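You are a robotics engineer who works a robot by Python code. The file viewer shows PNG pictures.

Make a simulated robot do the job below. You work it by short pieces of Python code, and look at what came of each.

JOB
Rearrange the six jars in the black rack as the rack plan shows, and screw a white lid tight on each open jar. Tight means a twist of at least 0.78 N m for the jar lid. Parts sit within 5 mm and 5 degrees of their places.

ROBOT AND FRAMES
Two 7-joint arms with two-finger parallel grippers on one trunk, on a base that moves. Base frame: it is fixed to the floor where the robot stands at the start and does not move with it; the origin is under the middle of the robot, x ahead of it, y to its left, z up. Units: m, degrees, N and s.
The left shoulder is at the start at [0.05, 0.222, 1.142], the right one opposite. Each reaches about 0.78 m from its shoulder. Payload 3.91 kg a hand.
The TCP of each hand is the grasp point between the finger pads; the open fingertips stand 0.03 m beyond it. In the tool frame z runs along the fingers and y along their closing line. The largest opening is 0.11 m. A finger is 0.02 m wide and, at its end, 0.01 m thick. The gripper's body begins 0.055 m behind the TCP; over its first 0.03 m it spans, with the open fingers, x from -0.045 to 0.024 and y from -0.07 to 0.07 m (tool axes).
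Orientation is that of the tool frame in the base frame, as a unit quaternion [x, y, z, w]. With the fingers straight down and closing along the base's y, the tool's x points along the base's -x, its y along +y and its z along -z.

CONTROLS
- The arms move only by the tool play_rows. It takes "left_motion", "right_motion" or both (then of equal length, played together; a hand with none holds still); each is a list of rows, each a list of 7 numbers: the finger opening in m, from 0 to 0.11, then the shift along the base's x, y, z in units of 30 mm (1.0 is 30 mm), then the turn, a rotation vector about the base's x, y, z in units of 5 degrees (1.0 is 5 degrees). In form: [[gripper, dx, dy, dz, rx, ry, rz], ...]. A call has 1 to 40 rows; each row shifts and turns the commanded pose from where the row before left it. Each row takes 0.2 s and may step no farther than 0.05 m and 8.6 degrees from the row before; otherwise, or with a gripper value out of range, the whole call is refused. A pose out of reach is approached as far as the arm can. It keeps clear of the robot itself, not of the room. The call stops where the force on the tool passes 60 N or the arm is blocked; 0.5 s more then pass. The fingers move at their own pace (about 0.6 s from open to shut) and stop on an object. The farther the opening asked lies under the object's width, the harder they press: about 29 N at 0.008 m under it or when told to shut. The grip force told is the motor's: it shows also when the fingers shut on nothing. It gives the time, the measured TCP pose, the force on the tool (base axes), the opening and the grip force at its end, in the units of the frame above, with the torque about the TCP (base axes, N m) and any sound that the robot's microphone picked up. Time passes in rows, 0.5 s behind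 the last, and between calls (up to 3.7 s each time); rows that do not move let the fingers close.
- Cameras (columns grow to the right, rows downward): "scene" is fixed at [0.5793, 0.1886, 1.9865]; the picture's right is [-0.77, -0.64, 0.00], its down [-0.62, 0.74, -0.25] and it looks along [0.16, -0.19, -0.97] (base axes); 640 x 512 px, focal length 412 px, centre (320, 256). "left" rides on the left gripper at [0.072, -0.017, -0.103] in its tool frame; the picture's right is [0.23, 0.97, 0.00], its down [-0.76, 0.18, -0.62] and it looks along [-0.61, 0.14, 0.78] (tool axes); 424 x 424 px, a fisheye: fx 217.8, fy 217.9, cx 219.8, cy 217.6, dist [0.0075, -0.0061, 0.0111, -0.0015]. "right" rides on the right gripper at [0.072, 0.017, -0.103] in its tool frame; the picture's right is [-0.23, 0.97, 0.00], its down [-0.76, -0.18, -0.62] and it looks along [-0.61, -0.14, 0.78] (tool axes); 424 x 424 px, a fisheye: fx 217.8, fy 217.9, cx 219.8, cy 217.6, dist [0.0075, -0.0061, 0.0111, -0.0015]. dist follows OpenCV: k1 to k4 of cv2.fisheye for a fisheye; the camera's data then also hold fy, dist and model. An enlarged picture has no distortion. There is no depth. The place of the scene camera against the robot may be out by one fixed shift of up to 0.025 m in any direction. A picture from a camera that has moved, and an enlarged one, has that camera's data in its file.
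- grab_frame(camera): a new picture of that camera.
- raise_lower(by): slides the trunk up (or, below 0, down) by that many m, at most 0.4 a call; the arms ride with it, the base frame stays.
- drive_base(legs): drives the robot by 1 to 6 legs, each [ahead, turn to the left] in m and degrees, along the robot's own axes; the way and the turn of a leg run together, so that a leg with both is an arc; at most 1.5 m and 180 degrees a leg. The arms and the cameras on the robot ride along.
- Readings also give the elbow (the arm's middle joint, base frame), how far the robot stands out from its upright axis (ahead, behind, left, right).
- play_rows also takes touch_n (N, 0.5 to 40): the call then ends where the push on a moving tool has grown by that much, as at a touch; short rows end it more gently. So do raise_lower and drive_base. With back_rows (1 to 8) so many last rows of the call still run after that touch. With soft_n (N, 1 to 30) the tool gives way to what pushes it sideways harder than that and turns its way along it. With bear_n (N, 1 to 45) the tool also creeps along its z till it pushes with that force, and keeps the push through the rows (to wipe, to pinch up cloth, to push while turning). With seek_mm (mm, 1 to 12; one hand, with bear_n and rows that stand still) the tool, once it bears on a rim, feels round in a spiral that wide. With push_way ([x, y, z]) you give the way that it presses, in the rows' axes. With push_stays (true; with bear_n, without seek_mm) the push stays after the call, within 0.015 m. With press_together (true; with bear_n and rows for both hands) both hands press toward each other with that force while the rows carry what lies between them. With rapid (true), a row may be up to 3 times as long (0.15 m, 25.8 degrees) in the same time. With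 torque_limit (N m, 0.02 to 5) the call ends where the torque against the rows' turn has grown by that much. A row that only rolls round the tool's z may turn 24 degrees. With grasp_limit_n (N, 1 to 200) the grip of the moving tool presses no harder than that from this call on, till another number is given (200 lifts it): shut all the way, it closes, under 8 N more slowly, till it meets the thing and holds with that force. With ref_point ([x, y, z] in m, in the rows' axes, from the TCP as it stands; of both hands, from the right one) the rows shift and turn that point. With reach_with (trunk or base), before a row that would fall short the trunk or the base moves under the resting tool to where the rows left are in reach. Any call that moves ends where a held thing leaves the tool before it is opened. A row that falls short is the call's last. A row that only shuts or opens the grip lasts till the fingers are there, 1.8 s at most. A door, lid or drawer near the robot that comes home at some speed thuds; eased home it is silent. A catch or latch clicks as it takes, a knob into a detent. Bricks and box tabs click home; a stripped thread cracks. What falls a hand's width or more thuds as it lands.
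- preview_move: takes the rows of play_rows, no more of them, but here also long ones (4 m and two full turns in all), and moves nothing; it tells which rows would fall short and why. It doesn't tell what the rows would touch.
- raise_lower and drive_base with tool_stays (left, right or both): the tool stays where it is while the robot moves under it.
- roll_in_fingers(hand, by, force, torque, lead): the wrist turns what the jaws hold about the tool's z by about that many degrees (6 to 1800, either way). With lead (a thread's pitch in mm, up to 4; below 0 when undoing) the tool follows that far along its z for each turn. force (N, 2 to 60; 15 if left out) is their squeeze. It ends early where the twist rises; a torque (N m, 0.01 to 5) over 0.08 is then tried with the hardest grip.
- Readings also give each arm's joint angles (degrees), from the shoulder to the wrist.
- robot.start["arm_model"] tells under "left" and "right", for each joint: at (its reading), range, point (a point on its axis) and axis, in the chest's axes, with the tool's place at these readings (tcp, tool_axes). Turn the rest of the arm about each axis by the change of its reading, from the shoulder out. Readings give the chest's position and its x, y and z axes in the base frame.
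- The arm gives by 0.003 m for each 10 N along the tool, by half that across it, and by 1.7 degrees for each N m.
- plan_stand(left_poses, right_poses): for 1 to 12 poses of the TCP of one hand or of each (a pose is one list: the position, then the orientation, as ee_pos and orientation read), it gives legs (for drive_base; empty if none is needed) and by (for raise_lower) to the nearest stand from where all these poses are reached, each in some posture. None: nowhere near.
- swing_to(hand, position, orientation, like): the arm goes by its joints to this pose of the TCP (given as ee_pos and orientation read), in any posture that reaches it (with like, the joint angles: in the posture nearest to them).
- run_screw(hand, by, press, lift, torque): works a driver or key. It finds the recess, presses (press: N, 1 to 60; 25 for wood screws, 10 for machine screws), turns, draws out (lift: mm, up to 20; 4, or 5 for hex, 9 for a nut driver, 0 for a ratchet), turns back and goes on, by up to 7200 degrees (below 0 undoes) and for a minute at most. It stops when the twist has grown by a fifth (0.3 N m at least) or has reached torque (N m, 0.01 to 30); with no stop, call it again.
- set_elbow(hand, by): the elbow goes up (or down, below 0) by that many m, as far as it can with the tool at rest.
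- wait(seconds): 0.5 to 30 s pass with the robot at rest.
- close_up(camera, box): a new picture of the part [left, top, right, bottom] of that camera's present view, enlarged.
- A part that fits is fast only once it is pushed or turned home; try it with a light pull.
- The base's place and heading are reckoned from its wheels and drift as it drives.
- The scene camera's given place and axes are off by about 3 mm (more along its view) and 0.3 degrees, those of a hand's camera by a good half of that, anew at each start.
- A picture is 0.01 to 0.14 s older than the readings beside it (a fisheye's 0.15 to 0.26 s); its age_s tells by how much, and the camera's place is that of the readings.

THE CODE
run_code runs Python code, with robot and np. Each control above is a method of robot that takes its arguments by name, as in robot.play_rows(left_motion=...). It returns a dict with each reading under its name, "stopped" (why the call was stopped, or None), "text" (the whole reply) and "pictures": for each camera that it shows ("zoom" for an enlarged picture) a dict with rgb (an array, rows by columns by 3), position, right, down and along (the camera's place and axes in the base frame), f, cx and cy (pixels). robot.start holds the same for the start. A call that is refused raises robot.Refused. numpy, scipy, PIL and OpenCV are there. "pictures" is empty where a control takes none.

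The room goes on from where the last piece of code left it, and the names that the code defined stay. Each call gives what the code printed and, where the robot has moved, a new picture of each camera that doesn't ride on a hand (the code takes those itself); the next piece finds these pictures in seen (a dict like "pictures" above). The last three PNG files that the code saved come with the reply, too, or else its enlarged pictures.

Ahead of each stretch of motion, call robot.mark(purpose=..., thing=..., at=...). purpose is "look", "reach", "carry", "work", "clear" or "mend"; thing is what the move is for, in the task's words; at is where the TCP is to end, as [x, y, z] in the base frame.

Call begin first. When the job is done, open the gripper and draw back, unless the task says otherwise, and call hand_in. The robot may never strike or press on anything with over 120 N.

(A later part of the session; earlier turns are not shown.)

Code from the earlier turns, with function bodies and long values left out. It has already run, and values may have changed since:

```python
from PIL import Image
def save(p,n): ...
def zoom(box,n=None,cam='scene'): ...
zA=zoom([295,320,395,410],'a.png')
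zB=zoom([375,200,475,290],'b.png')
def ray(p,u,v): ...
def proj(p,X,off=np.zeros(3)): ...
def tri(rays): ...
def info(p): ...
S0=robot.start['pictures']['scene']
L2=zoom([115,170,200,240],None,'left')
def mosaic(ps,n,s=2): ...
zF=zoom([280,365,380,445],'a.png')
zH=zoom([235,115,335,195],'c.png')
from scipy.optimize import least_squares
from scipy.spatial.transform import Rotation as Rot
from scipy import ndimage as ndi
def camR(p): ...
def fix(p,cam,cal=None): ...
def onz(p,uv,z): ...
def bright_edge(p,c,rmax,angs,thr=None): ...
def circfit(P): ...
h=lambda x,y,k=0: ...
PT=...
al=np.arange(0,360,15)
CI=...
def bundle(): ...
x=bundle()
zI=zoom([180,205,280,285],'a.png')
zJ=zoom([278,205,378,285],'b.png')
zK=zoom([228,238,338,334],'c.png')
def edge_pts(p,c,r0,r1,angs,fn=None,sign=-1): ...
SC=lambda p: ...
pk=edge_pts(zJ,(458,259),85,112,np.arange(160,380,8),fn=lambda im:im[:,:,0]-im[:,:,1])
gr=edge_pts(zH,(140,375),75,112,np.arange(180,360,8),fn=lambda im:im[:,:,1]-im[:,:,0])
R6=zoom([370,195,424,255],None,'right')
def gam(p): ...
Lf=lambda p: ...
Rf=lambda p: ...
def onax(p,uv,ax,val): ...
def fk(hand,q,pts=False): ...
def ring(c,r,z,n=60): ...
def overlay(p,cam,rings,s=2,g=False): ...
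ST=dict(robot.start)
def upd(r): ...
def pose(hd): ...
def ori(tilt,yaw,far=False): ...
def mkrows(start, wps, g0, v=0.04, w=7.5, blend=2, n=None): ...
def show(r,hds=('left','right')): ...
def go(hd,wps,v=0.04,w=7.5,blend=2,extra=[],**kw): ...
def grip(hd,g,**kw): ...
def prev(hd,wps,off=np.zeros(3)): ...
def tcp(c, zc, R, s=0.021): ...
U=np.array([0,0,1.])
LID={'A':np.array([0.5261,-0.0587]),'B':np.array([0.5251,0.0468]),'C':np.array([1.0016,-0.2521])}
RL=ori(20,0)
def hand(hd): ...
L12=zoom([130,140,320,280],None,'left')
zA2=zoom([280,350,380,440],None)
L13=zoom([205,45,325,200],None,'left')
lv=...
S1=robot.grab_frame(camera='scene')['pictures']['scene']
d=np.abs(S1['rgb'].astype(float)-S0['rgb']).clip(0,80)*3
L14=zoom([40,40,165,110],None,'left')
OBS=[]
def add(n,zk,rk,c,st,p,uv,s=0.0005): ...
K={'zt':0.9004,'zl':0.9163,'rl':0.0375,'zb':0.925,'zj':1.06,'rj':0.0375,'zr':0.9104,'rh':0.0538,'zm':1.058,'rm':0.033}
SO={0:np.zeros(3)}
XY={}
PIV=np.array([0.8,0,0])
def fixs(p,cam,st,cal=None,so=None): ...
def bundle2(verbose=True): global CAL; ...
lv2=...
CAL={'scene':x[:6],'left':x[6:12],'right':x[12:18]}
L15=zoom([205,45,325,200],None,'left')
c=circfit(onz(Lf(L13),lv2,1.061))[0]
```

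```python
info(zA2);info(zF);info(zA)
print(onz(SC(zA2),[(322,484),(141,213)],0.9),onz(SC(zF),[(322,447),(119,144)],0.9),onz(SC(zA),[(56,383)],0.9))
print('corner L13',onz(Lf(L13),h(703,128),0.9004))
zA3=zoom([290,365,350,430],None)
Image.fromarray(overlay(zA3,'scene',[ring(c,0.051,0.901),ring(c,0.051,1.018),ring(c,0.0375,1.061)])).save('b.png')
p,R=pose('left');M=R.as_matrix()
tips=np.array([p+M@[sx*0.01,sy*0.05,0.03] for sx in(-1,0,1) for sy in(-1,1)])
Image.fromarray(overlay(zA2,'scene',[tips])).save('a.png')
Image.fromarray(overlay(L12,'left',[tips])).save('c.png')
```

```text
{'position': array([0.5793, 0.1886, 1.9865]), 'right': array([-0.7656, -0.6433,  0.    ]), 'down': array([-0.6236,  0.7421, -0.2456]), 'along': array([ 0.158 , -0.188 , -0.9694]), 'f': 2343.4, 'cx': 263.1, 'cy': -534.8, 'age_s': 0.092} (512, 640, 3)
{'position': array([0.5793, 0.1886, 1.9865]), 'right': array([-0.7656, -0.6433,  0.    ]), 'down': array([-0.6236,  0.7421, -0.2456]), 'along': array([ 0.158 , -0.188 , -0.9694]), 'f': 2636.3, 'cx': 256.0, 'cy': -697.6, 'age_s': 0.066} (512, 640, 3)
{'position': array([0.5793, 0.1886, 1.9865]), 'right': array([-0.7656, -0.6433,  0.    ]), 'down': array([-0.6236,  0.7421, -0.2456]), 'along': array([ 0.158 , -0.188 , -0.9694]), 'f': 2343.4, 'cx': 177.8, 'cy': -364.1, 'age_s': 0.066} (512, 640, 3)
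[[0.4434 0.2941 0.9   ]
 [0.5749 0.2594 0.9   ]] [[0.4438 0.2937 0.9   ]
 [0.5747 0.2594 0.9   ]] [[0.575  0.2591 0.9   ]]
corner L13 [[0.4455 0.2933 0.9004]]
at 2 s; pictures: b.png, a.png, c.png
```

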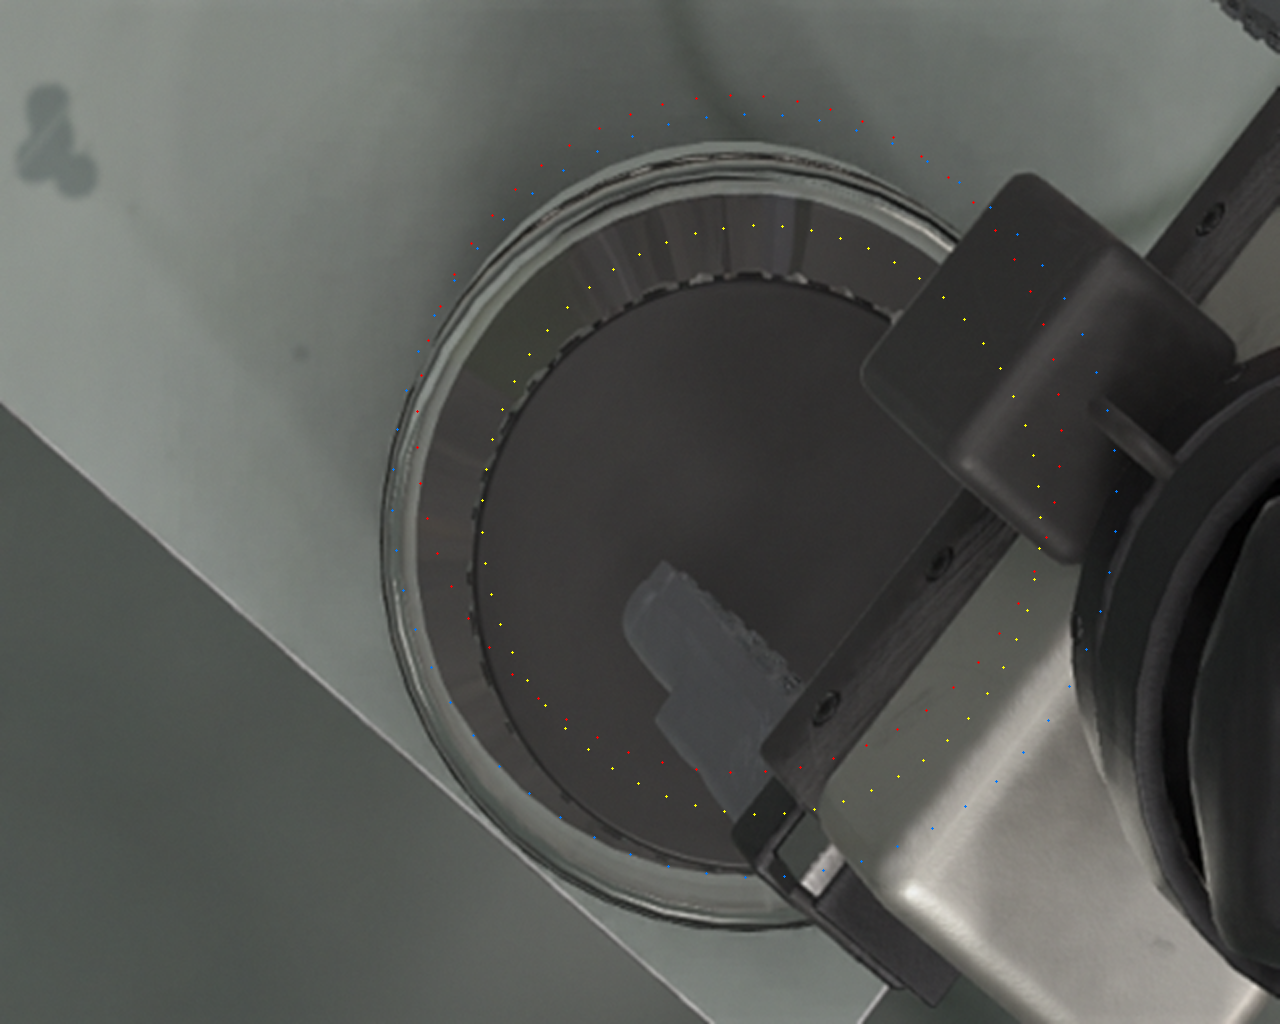

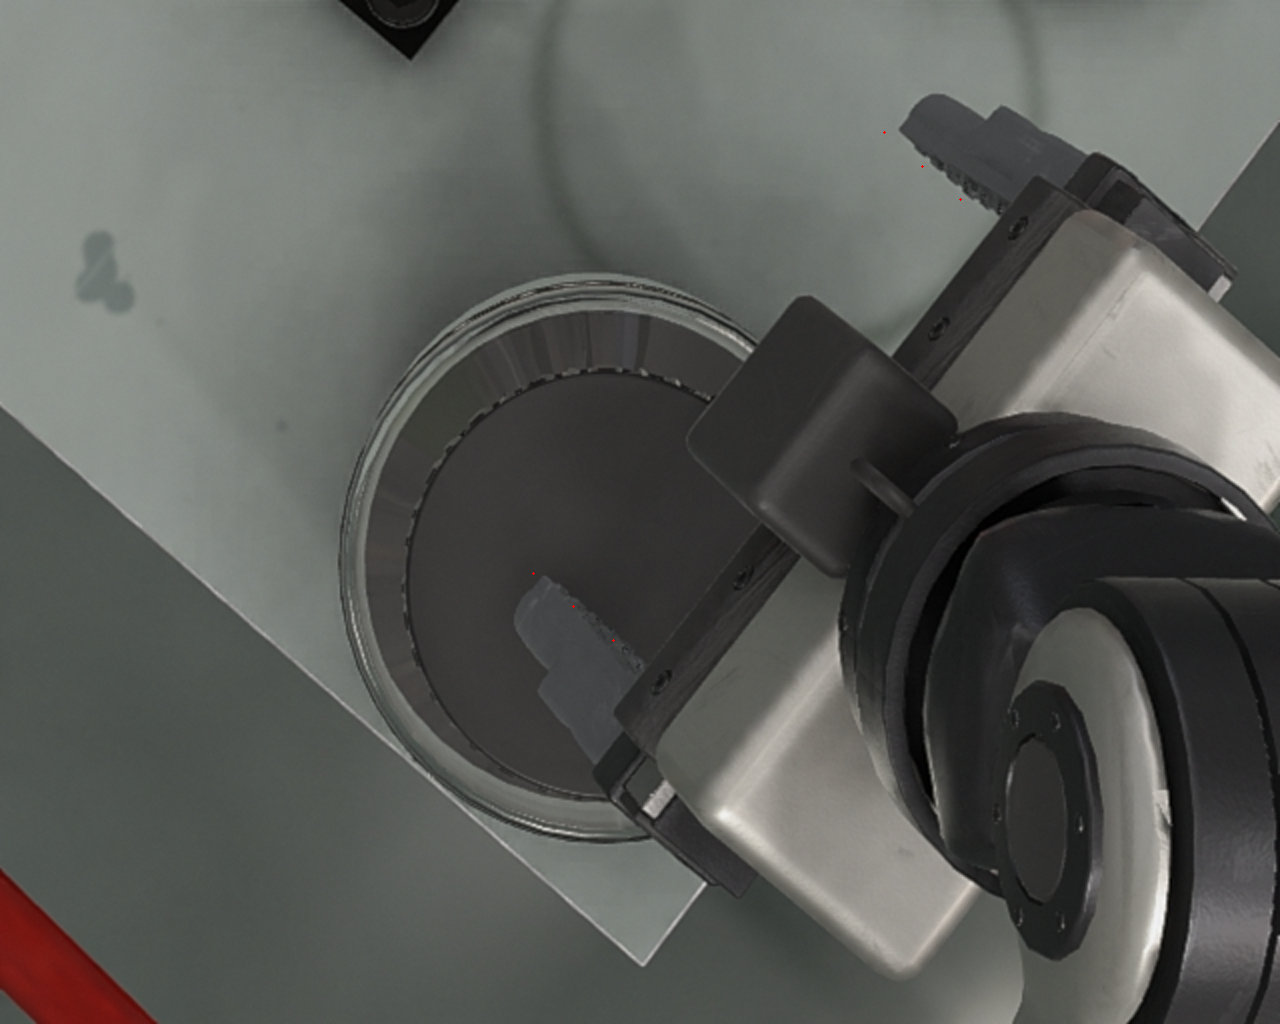

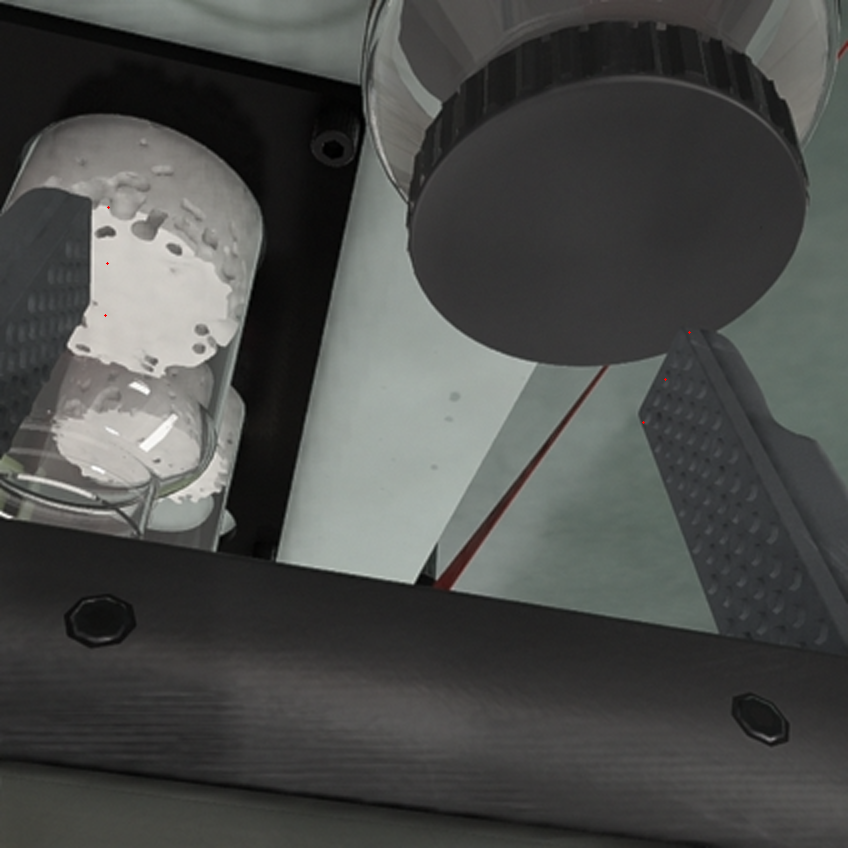

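```python
OBS=[o for o in OBS if not(o[0]=='lava2' and o[3]=='scene')]
bundle2()
g=tcp([0.510,0.235],1.052,RL)
robot.mark(purpose='reach',thing='lava salt jar',at=[float(a) for a in g])
r=go('left',[(g-0.048*RL.as_matrix()[:,2],RL,0.10)])
L16=zoom([130,50,320,220],None,'left')
c=(0.510,0.235)
def jar_rings(c,dz=0,lid=True):
    return [ring(c,0.051,K['zt']+0.001+dz),ring(c,0.051,K['zj']-0.043+dz)]+([ring(c,0.0375,K['zj']+dz),ring(c,0.0375,K['zj']-0.016+dz)] if lid else [ring(c,0.033,K['zm']+dz),ring(c,0.033,K['zm']-0.02+dz)])
def put(im,n): Image.fromarray(im).save(n)
put(overlay(L16,'left',jar_rings(c)),'a.png')
zA4=zoom([280,360,380,450],None); put(overlay(zA4,'scene',jar_rings(c)),'b.png')
```

```text
cost 32.3 458 bad []
{'scene': array([-0.0003, -0.0097, -0.0025,  0.0021,  0.0044,  0.0048]), 'left': array([ 0.0007, -0.    , -0.0006,  0.0008,  0.0011, -0.0011]), 'right': array([-0.0003,  0.0008,  0.0005, -0.0011, -0.0001,  0.0021])}
{'zt': (0.8985, 0.0015), 'zl': (0.9145, 0.0015), 'rl': (0.0377, 0.0001), 'zb': (0.9235, 0.0016), 'zj': (1.061, 0.0012), 'rj': (0.0376, 0.0002), 'zr': (0.9087, 0.0018), 'rh': (0.0541, 0.0002), 'zm': (1.059, 0.0015), 'rm': (0.033, 0.0002)}
{'boltBL': array([0.9975, 0.1744]), 'boltFL': array([0.6174, 0.1707]), 'boltFR': array([ 0.6192, -0.12  ]), 'cFL': array([0.4454, 0.2947]), 'cFR': array([ 0.452 , -0.3382]), 'green': array([ 0.9787, -0.0656]), 'hBL': array([0.9772, 0.0983]), 'hMR': array([ 0.8348, -0.0667]), 'lava1': array([0.5294, 0.184 ]), 'lava2': array([0.5149, 0.2242]), 'lidA': array([ 0.5277, -0.0593]), 'lidB': array([0.5269, 0.0465]), 'lidC': array([ 1.0057, -0.2546]), 'pink': array([ 0.6914, -0.0681]), 's1': array([0.4683, 0.2268]), 's2': array([0.4847, 0.2607]), 's3': array([0.5287, 0.2604]), 'w1': array([0.6893, 0.0957]), 'w2':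 array([0.8332, 0.0968]), 'w3': array([ 0.5553, -0.2005])}
{0: array([0., 0., 0.])}
t 3.8 stopped: None chest [-0.0003, -0.0008, 1.1406] base [0.0013, 0.0029, -0.1]
left [0.4861, 0.2346, 1.1158] z [ 0.3389  0.0007 -0.9408] y [-0.0039  1.     -0.0007] 
  F [0.3, -0.9, -1.0] T [-0.03, 0.02, 0.02] gap 0.1 0.1 q [115.4, 51.1, -93.9, 101.2, -86.5, 89.9, -129.9] elb [0.2305, 0.4414, 1.2276]
  >> left joints allow a turn about the tool's z of: [40.0, -300.0]
at 4 s; pictures: scene, a.png, b.png
```

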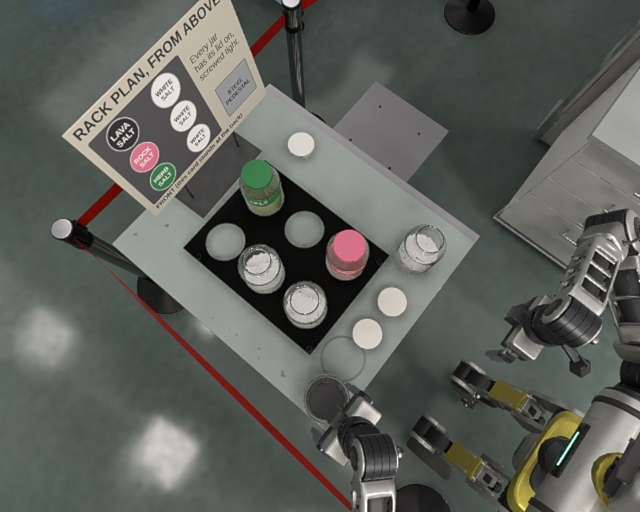

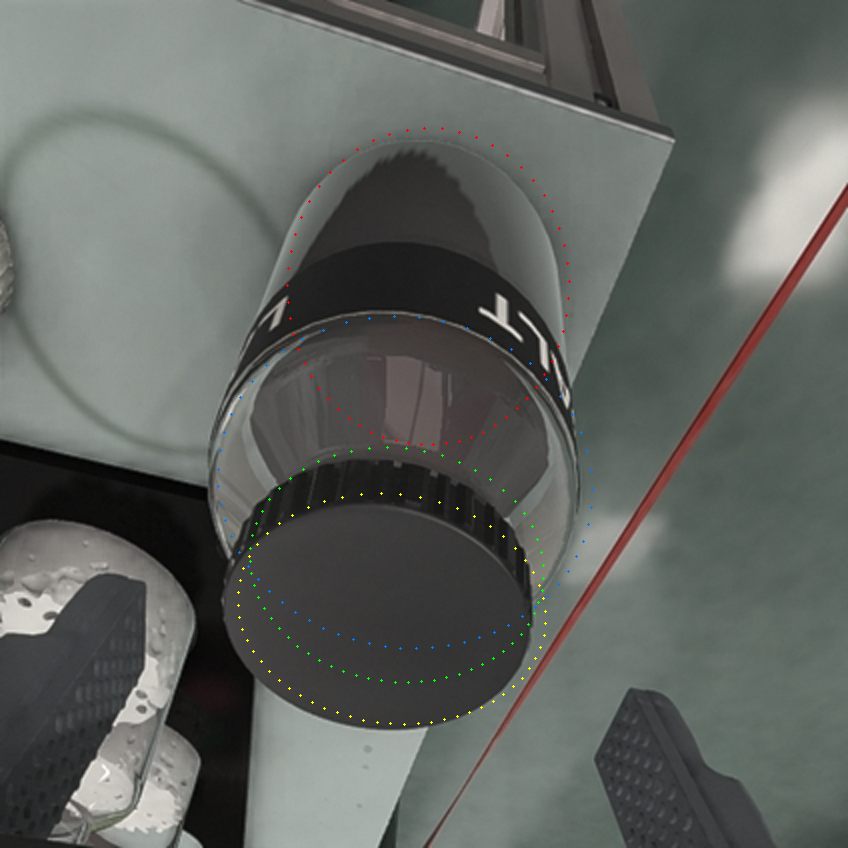

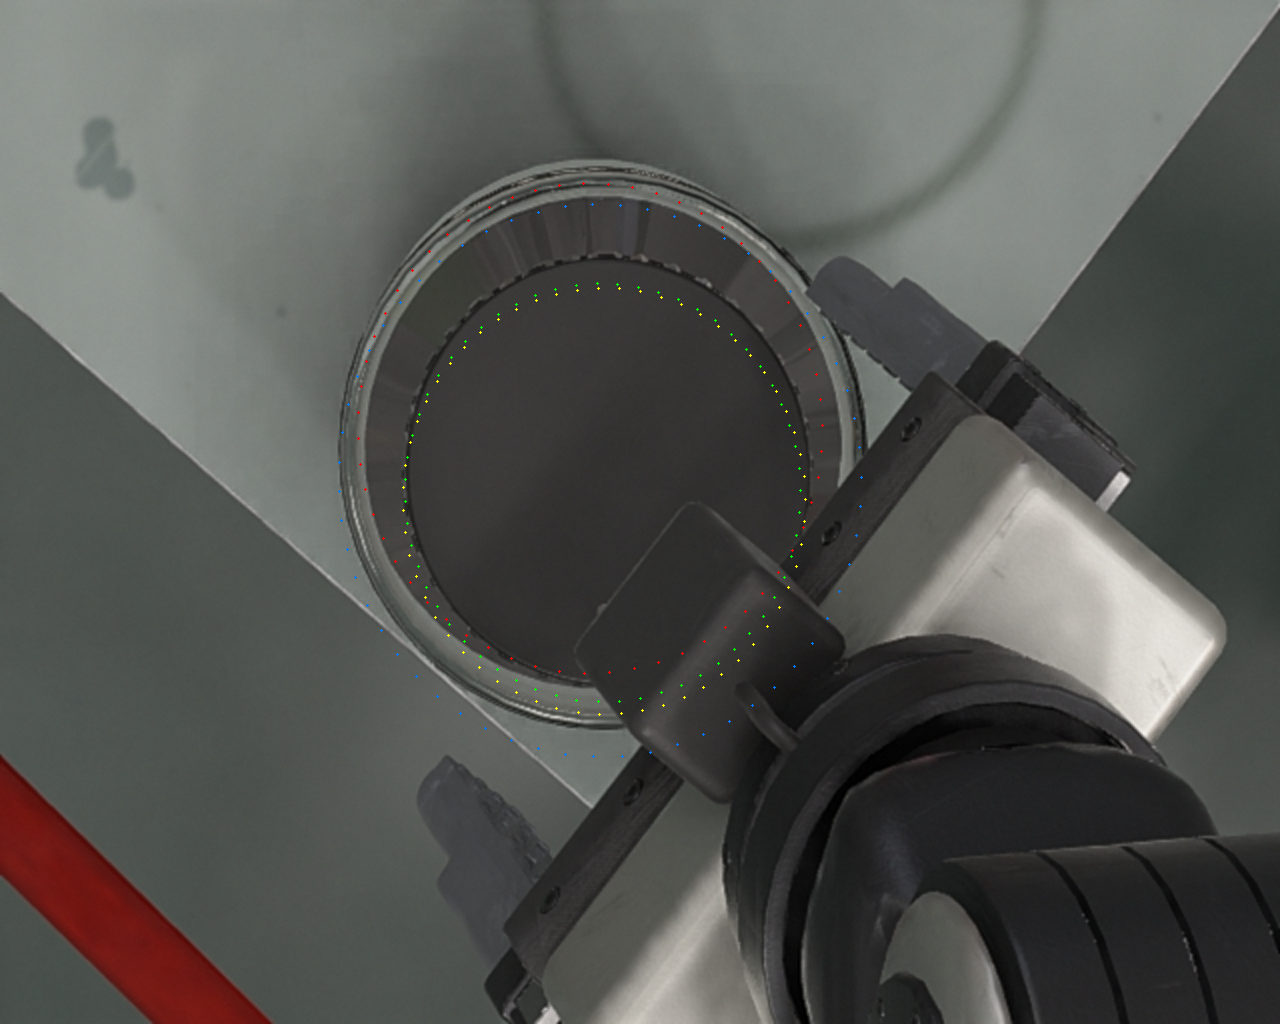

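```python
add('lava3','zj','rj','left',0,L16,[h(*q) for q in [(225,605),(250,547),(310,511),(370,503),(440,519),(500,560),(532,625),(505,690),(450,720),(390,729),(310,712),(250,665)]])
add('lava3','zj','rj','scene',0,zA4,[h(*q) for q in [(407,470),(440,356),(520,281),(610,259),(700,283),(780,360),(811,470),(430,570),(490,645),(560,676)]])
add('cFL','zt',None,'left',0,L16,h(675,140))
bundle2(False); print(XY['lava3'],K)
g=tcp(XY['lava3'],K['zj']-0.009,RL)
robot.mark(purpose='reach',thing='lava salt jar',at=[float(a) for a in g])
r=go('left',[(g,RL,0.10)],v=0.02)
r=grip('left',0.0)
L17=zoom([130,50,320,250],None,'left'); put(overlay(L17,'left',jar_rings(XY['lava3'])),'a.png')
gp=pose('left')
```

```text
cost 44.9 482 bad []
[0.5129 0.2321] {'zt': np.float64(0.8975335088941576), 'zl': np.float64(0.9137748037879757), 'rl': np.float64(0.03768409350193041), 'zb': np.float64(0.9225541861130947), 'zj': np.float64(1.0603300435295249), 'rj': np.float64(0.03761783436002446), 'zr': np.float64(0.907795779959661), 'rh': np.float64(0.05421539072662903), 'zm': np.float64(1.0583319454826954), 'rm': np.float64(0.03305902010021218)}
t 5.1 stopped: None chest [-0.0001, -0.0006, 1.1406] base [0.0013, 0.0029, -0.1]
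left [0.5062, 0.2336, 1.0709] z [ 0.3408 -0.0029 -0.9401] y [-0.0052  1.     -0.005 ] 
  F [0.7, -0.6, -0.2] T [-0.01, 0.02, -0.02] gap 0.1 0.2 q [109.7, 50.8, -95.8, 100.4, -91.1, 84.0, -129.9] elb [0.2409, 0.4394, 1.2073]
  >> left joints allow a turn about the tool's z of: [40.0, -300.0]
t 6.1 stopped: None chest [-0.0002, -0.0007, 1.1406] base [0.0013, 0.0029, -0.1]
left [0.506, 0.2336, 1.0712] z [ 0.3426 -0.0009 -0.9395] y [-0.0056  1.     -0.003 ] 
  F [0.1, 0.8, 0.4] T [0.01, -0.02, 0.0] gap 0.0753 28.9 q [109.7, 50.8, -95.8, 100.5, -91.2, 84.1, -129.9] elb [0.2412, 0.4398, 1.2076]
  >> left_mean force: [-0.14, -0.09, 0.2]
  >> right_mean force: [0.17, -0.12, -0.07]
  >> left joints allow a turn about the tool's z of: [40.0, -300.0]
at 6 s; pictures: scene, a.png
```

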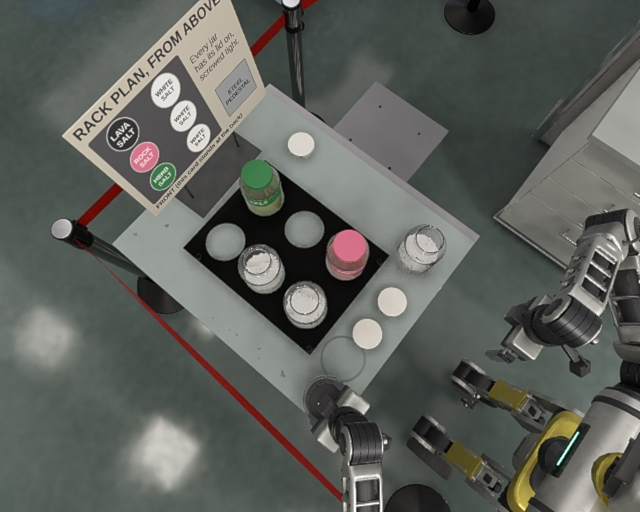

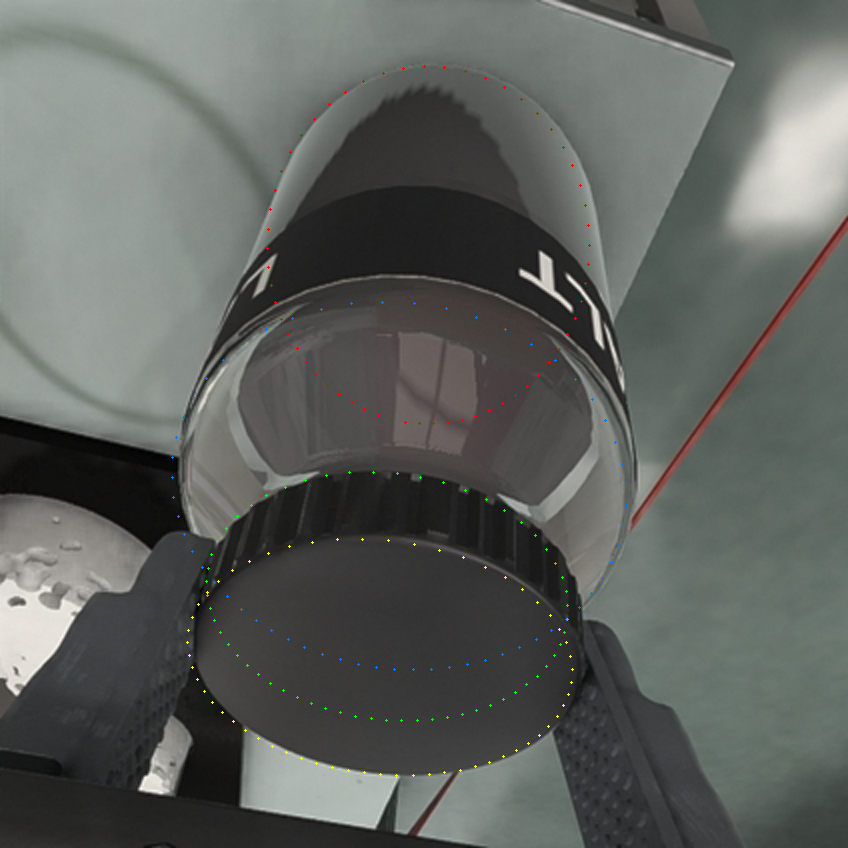

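```python
HOLD={}
def sethold(hd,c,z):
    p,R=pose(hd); o=R.inv().apply(np.r_[c[:2],z]-p); o[1]=0; HOLD[hd]=(o,R.inv().apply(U))
def held(hd):
    p,R=pose(hd); return p+R.apply(HOLD[hd][0]),R.apply(HOLD[hd][1])
sethold('left',XY['lava3'],K['zt'])
robot.mark(purpose='carry',thing='lava salt jar',at=[0.970,0.098,1.071])
r=upd(robot.raise_lower(by=0.08)); show(r)
b,u=held('left'); print(b,u)
L18=zoom([130,50,320,250],None,'left'); put(overlay(L18,'left',jar_rings(b,b[2]-K['zt'])),'a.png')
zV2=zoom([400,330,600,512],None); mosaic([gam(zV2)],'b.png')
R12=zoom([160,0,310,130],None,'right'); mosaic([gam(R12)],'c.png')
```

```text
t 7.6 stopped: None chest [0.0028, -0.0003, 1.2219] base [0.0013, 0.0029, -0.1]
left [0.5065, 0.2334, 1.1479] z [ 0.3389 -0.0009 -0.9408] y [-0.0056  1.     -0.003 ] 
  F [0.8, -0.5, -9.5] T [0.0, 0.04, -0.01] gap 0.0753 29.3 q [110.0, 50.6, -96.3, 100.4, -90.9, 83.9, -129.8] elb [0.2426, 0.4416, 1.2894]
right [0.3248, -0.1069, 1.2515] z [-0.002 -0.002 -1.   ] y [-0.     1.    -0.002] 
  F [-0.2, -1.2, 0.2] T [0.03, 0.02, 0.01] gap 0.1102 0.1 q [108.1, 31.8, -65.3, 109.7, -61.5, 115.2, -92.1] elb [0.2995, -0.3646, 1.3104]
[0.5127 0.2329 0.9742] [0.0039 0.     1.    ]
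at 8 s; pictures: scene, a.png, b.png, c.png
```

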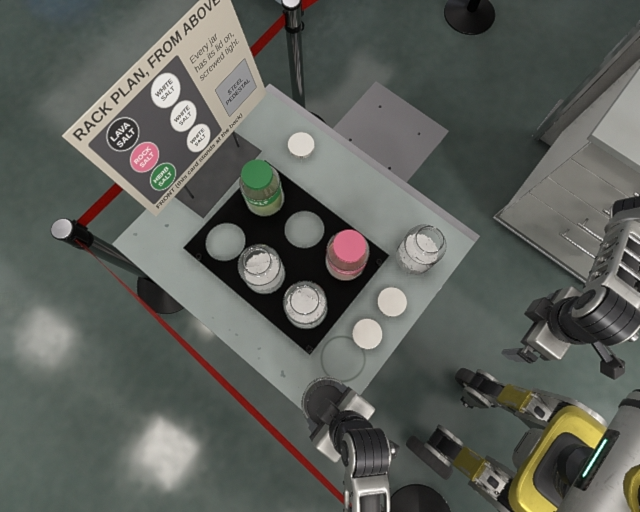

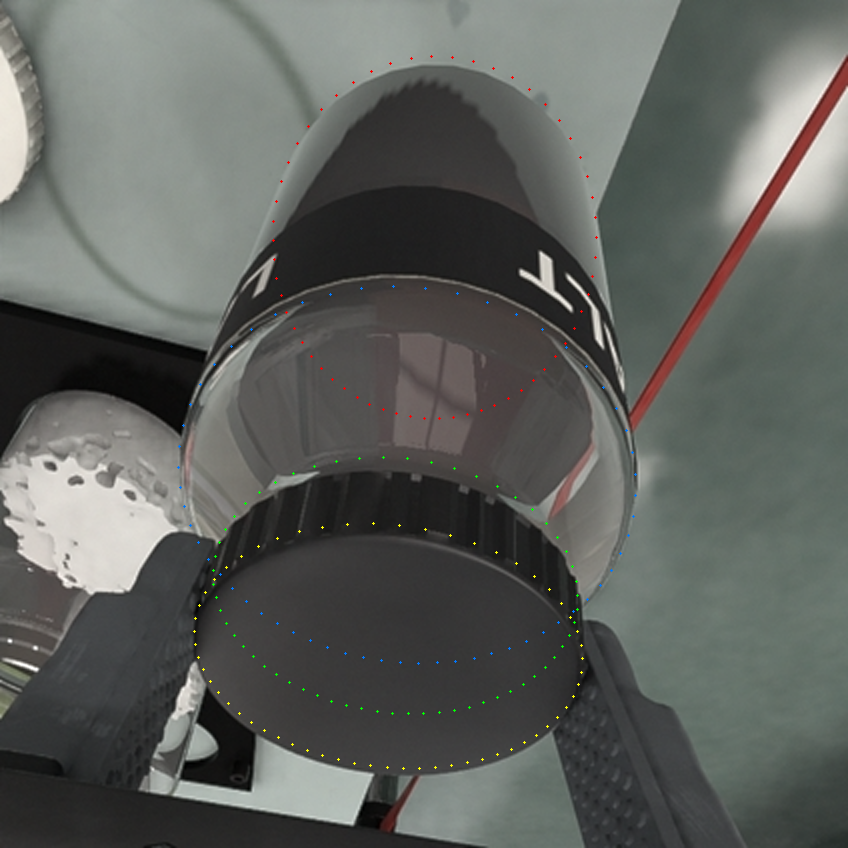

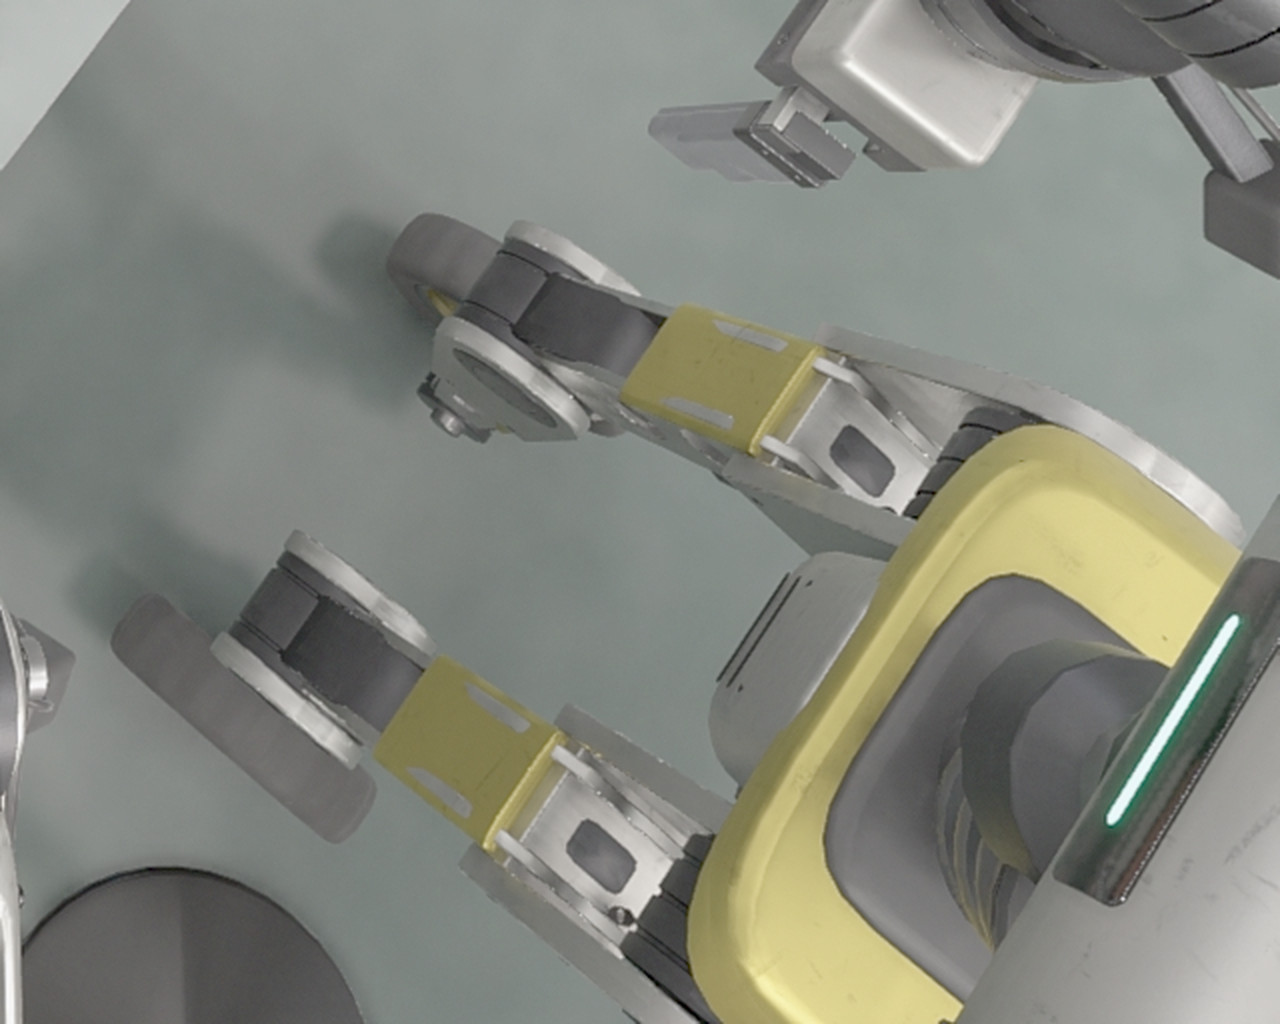

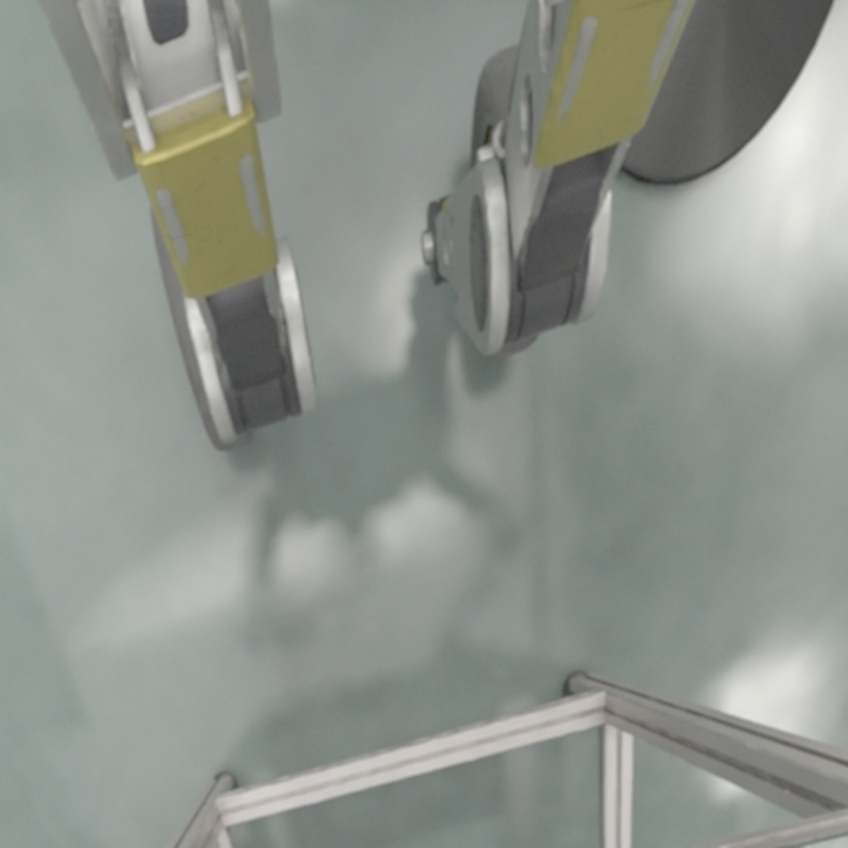

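```python
for P_,(p,R) in ((L17,gp),(L18,pose('left'))): print(R.inv().apply(P_['position']-p),np.degrees(Rot.from_matrix(R.as_matrix().T@camR(P_)).as_rotvec()))
p,R=pose('right');print(R.inv().apply(R12['position']-p))
print('pelvis',onax(SC(zV2),h(830,660),1,0.0),'box',onax(SC(zV2),h(752,620),1,0.0),'knee',onax(SC(zV2),h(445,325),1,-0.079))
r=upd(robot.drive_base(legs=[[0.34,0]])); show(r)
pl=hand('left');pr=hand('right');mosaic([pl,pr],'a.png')
```

```text
[ 0.0729 -0.0161 -0.1027] [-32.4967 -25.7165  73.8053]
[ 0.0712 -0.0161 -0.1031] [-32.4855 -25.8724  73.6703]
[ 0.0725  0.0173 -0.1019]
pelvis [0.0422 0.     0.891 ] box [0.054  0.     0.8406] knee [ 0.1284 -0.079   0.4828]
t 13.5 stopped: stopped in leg 1: the robot was blocked (the scanner: something stands in the base's way); the commanded pose is now the measured one chest [0.1498, 0.0014, 1.2222] base [0.1478, -0.0007, 0.3]
left [0.6542, 0.2372, 1.151] z [ 0.3371 -0.0003 -0.9415] y [-0.0095  0.9999 -0.0037] 
  F [-0.7, -0.7, -9.9] T [0.0, 0.07, 0.03] gap 0.0753 28.9 q [110.1, 50.7, -96.2, 100.4, -90.9, 83.9, -129.9] elb [0.3912, 0.4395, 1.2918]
right [0.4757, -0.1055, 1.2522] z [ 0.002  0.    -1.   ] y [-0.002  1.    -0.   ] 
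  F [-0.4, 0.2, -0.4] T [0.0, 0.01, -0.03] gap 0.1102 0.0 q [108.1, 31.7, -65.2, 109.6, -61.4, 115.2, -92.1] elb [0.4495, -0.3589, 1.3101]
  >> stops so far: 1
  >> stopped in leg 1: the robot was blocked (the scanner: something stands in the base's way); the commanded pose is now the measured one
at 13 s; pictures: scene, a.png
```

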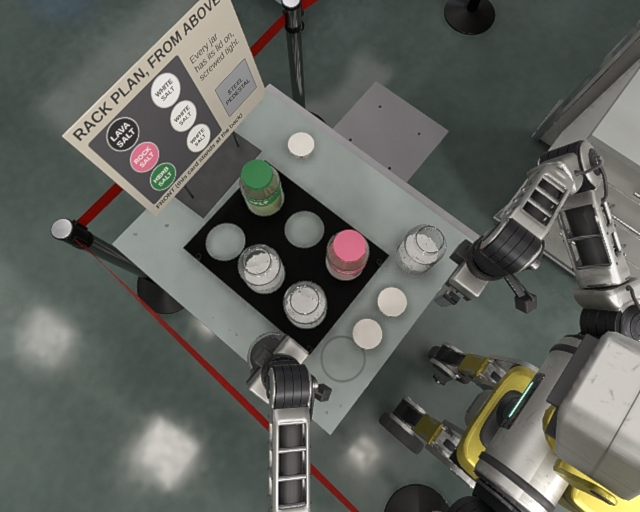

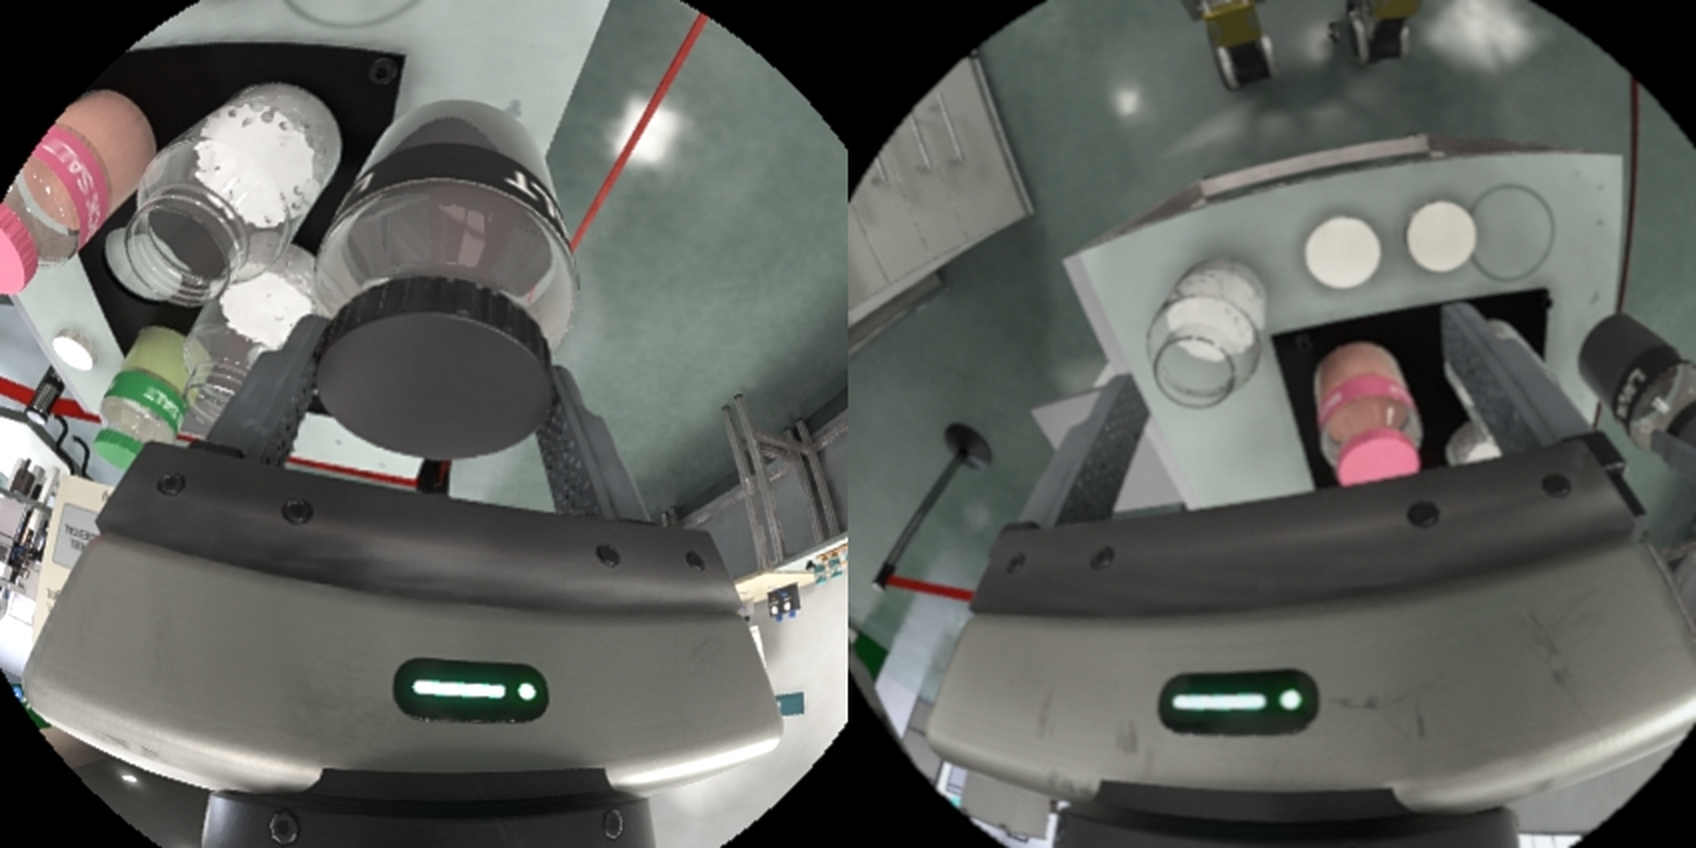

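```python
def PQ(p,R): return [float(a) for a in p]+[float(a) for a in R.as_quat()]
for nm,hd,P in [('BL','left',[PQ(tcp(XY['hBL'],1.052,RL),RL)]),('BR','right',[PQ(tcp(XY['green'],1.052,ori(28,0)),ori(28,0))]),('lidC','right',[PQ(tcp(XY['lidC'],0.91,ori(38,-15)),ori(38,-15))]),('ML','right',[PQ(tcp(XY['w2'],1.052,ori(30,22)),ori(30,22))])]:
    print(nm,robot.plan_stand(**{hd+'_poses':P})['text'])
def prevh(hd,wps,heading,ride=True):
    # preview as if the base had turned on the spot to this heading
    b=np.r_[ST['robot x, y, heading'][:2],0]; T=Rot.from_euler('z',ST['robot x, y, heading'][2]-heading,degrees=True)
    prev(hd,[(T.apply(np.array(p)-b)+b,T*R) for p,R in wps])
for H in(-42,-48):
    prevh('left',[(tcp([0.9,0.1],1.24,RL),RL),(tcp(XY['hBL'],1.24,RL),RL),(tcp(XY['hBL'],1.13,RL),RL),(tcp(XY['hBL'],1.052,RL),RL)],H)
R=ori(30,20)
prev('right',[(tcp(XY['pink'],z,R),R) for z in (1.1,1.052,1.24)])
print(ST['stands out'])
```

```text
BL legs: [[0.0, 69.4], [0.6408, 0.0], [0.0, -159.4]]
by: 0.0
BR legs: [[0.0, 45.0], [0.9546, 0.0], [0.0, -45.0]]
by: 0.0
lidC legs: [[0.0, -90.0], [0.45, 0.0], [0.0, 180.0]]
by: -0.1
ML legs: [[-0.075, 0.0], [0.0, 60.0]]
by: 0.0
left hand would fall short: row 2, 3 (row 2: joint 7 at its end (1 is at the shoulder); short by 0.023 m and 0.0 degrees; another posture of the arm reaches the last pose; with reach_with the robot looks for a place from which the rows are in reach)
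left hand would fall short: row 2 (row 2: joint 7 at its end (1 is at the shoulder); short by 0.01 m and 0.0 degrees; another posture of the arm reaches the last pose; with reach_with the robot looks for a place from which the rows are in reach)
every row is in reach
[0.529, 0.293, 0.505, 0.43]
at 13 s; pictures: scene
```

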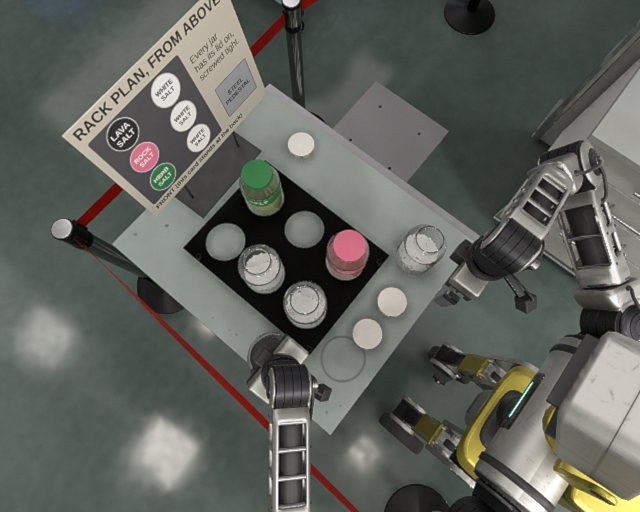

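```python
def ring_edges(p,cam,st,c,r,z,angs=np.arange(0,360,15),w=0.008,fn=None,sign=-1,minc=0):
    # strongest radial step near a predicted level circle
    q=fixs(p,cam,st); im=np.asarray(p['rgb'],float); g=fn(im) if fn else im.mean(2); out=[]
    for a in np.radians(angs):
        rr=np.linspace(r-w,r+w,161); uv=proj(q,np.c_[c[0]+rr*np.cos(a),c[1]+rr*np.sin(a),np.full(len(rr),z)])
        if uv.min()<1 or uv[:,0].max()>g.shape[1]-2 or uv[:,1].max()>g.shape[0]-2: continue
        st_=np.linalg.norm(uv[1]-uv[0]); v=ndi.map_coordinates(g,[uv[:,1],uv[:,0]],order=1)
        d=np.gradient(ndi.gaussian_filter1d(v,0.8/st_))/st_; d=np.abs(d) if sign==0 else sign*d; j=np.argmax(d)
        if d[j]>minc: out.append(uv[j])
    return np.array(out)
def zoom_at(cam,st,pts,m=4):
    p=robot.grab_frame(camera=cam)['pictures'][cam]; uv=proj(fixs(p,cam,st),pts); H,W=p['rgb'].shape[:2]
    b=[max(0,uv[:,0].min()-m),max(0,uv[:,1].min()-m),min(W,uv[:,0].max()+m),min(H,uv[:,1].max()+m)]
    return zoom([int(round(a)) for a in b],None,cam)
def rfit(P,r,tol=0.001):
    c=circfit(P)[0]; s=least_squares(lambda c:np.hypot(*(P[:,:2]-c).T)-r,P[:,:2].mean(0) if np.hypot(*(c-P[:,:2].mean(0)))>r else c,loss='cauchy',f_scale=0.0005)
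    return s.x,np.abs(s.fun)<tol
def see_lid(n,cam,st,w=0.012):
    p=zoom_at(cam,st,ring(XY[n],0.052,K['zl'])); e=ring_edges(p,cam,st,XY[n],K['rl'],K['zl'],w=w,fn=lambda im:np.clip(im[:,:,0],170,255),minc=3)
    c,ok=rfit(onz(fixs(p,cam,st),e,K['zl']),K['rl']); print(n,cam,c-XY[n],ok.sum(),len(ok)); add(n,'zl','rl',cam,st,p,e[ok],0.001); return p
SO[1]=np.zeros(3)
a=see_lid('lidA','right',1);b=see_lid('lidB','right',1)
Pc=lambda n,zk:np.r_[XY[n],K[zk]]
c1=zoom_at('right',1,[Pc('cFL','zt')],30);c2=zoom_at('right',1,[Pc('cFR','zt')],30);c3=zoom_at('left',1,[Pc('boltFL','zb')],30);c4=zoom_at('left',1,[Pc('lidC','zl')],30)
put(np.hstack([overlay(c1,'right',[Pc('cFL','zt'),Pc('s2','zt')]),overlay(c2,'right',[Pc('cFR','zt')])]),'a.png')
put(np.hstack([overlay(c3,'left',[Pc('boltFL','zb')],g=True),overlay(c4,'left',[ring(XY['lidC'],K['rl'],K['zl'])])]),'b.png')
```

```text
lidA right [ 0.0001 -0.0011] 24 24
lidB right [-0.0001 -0.0007] 23 24
at 13 s; pictures: a.png, b.png
```

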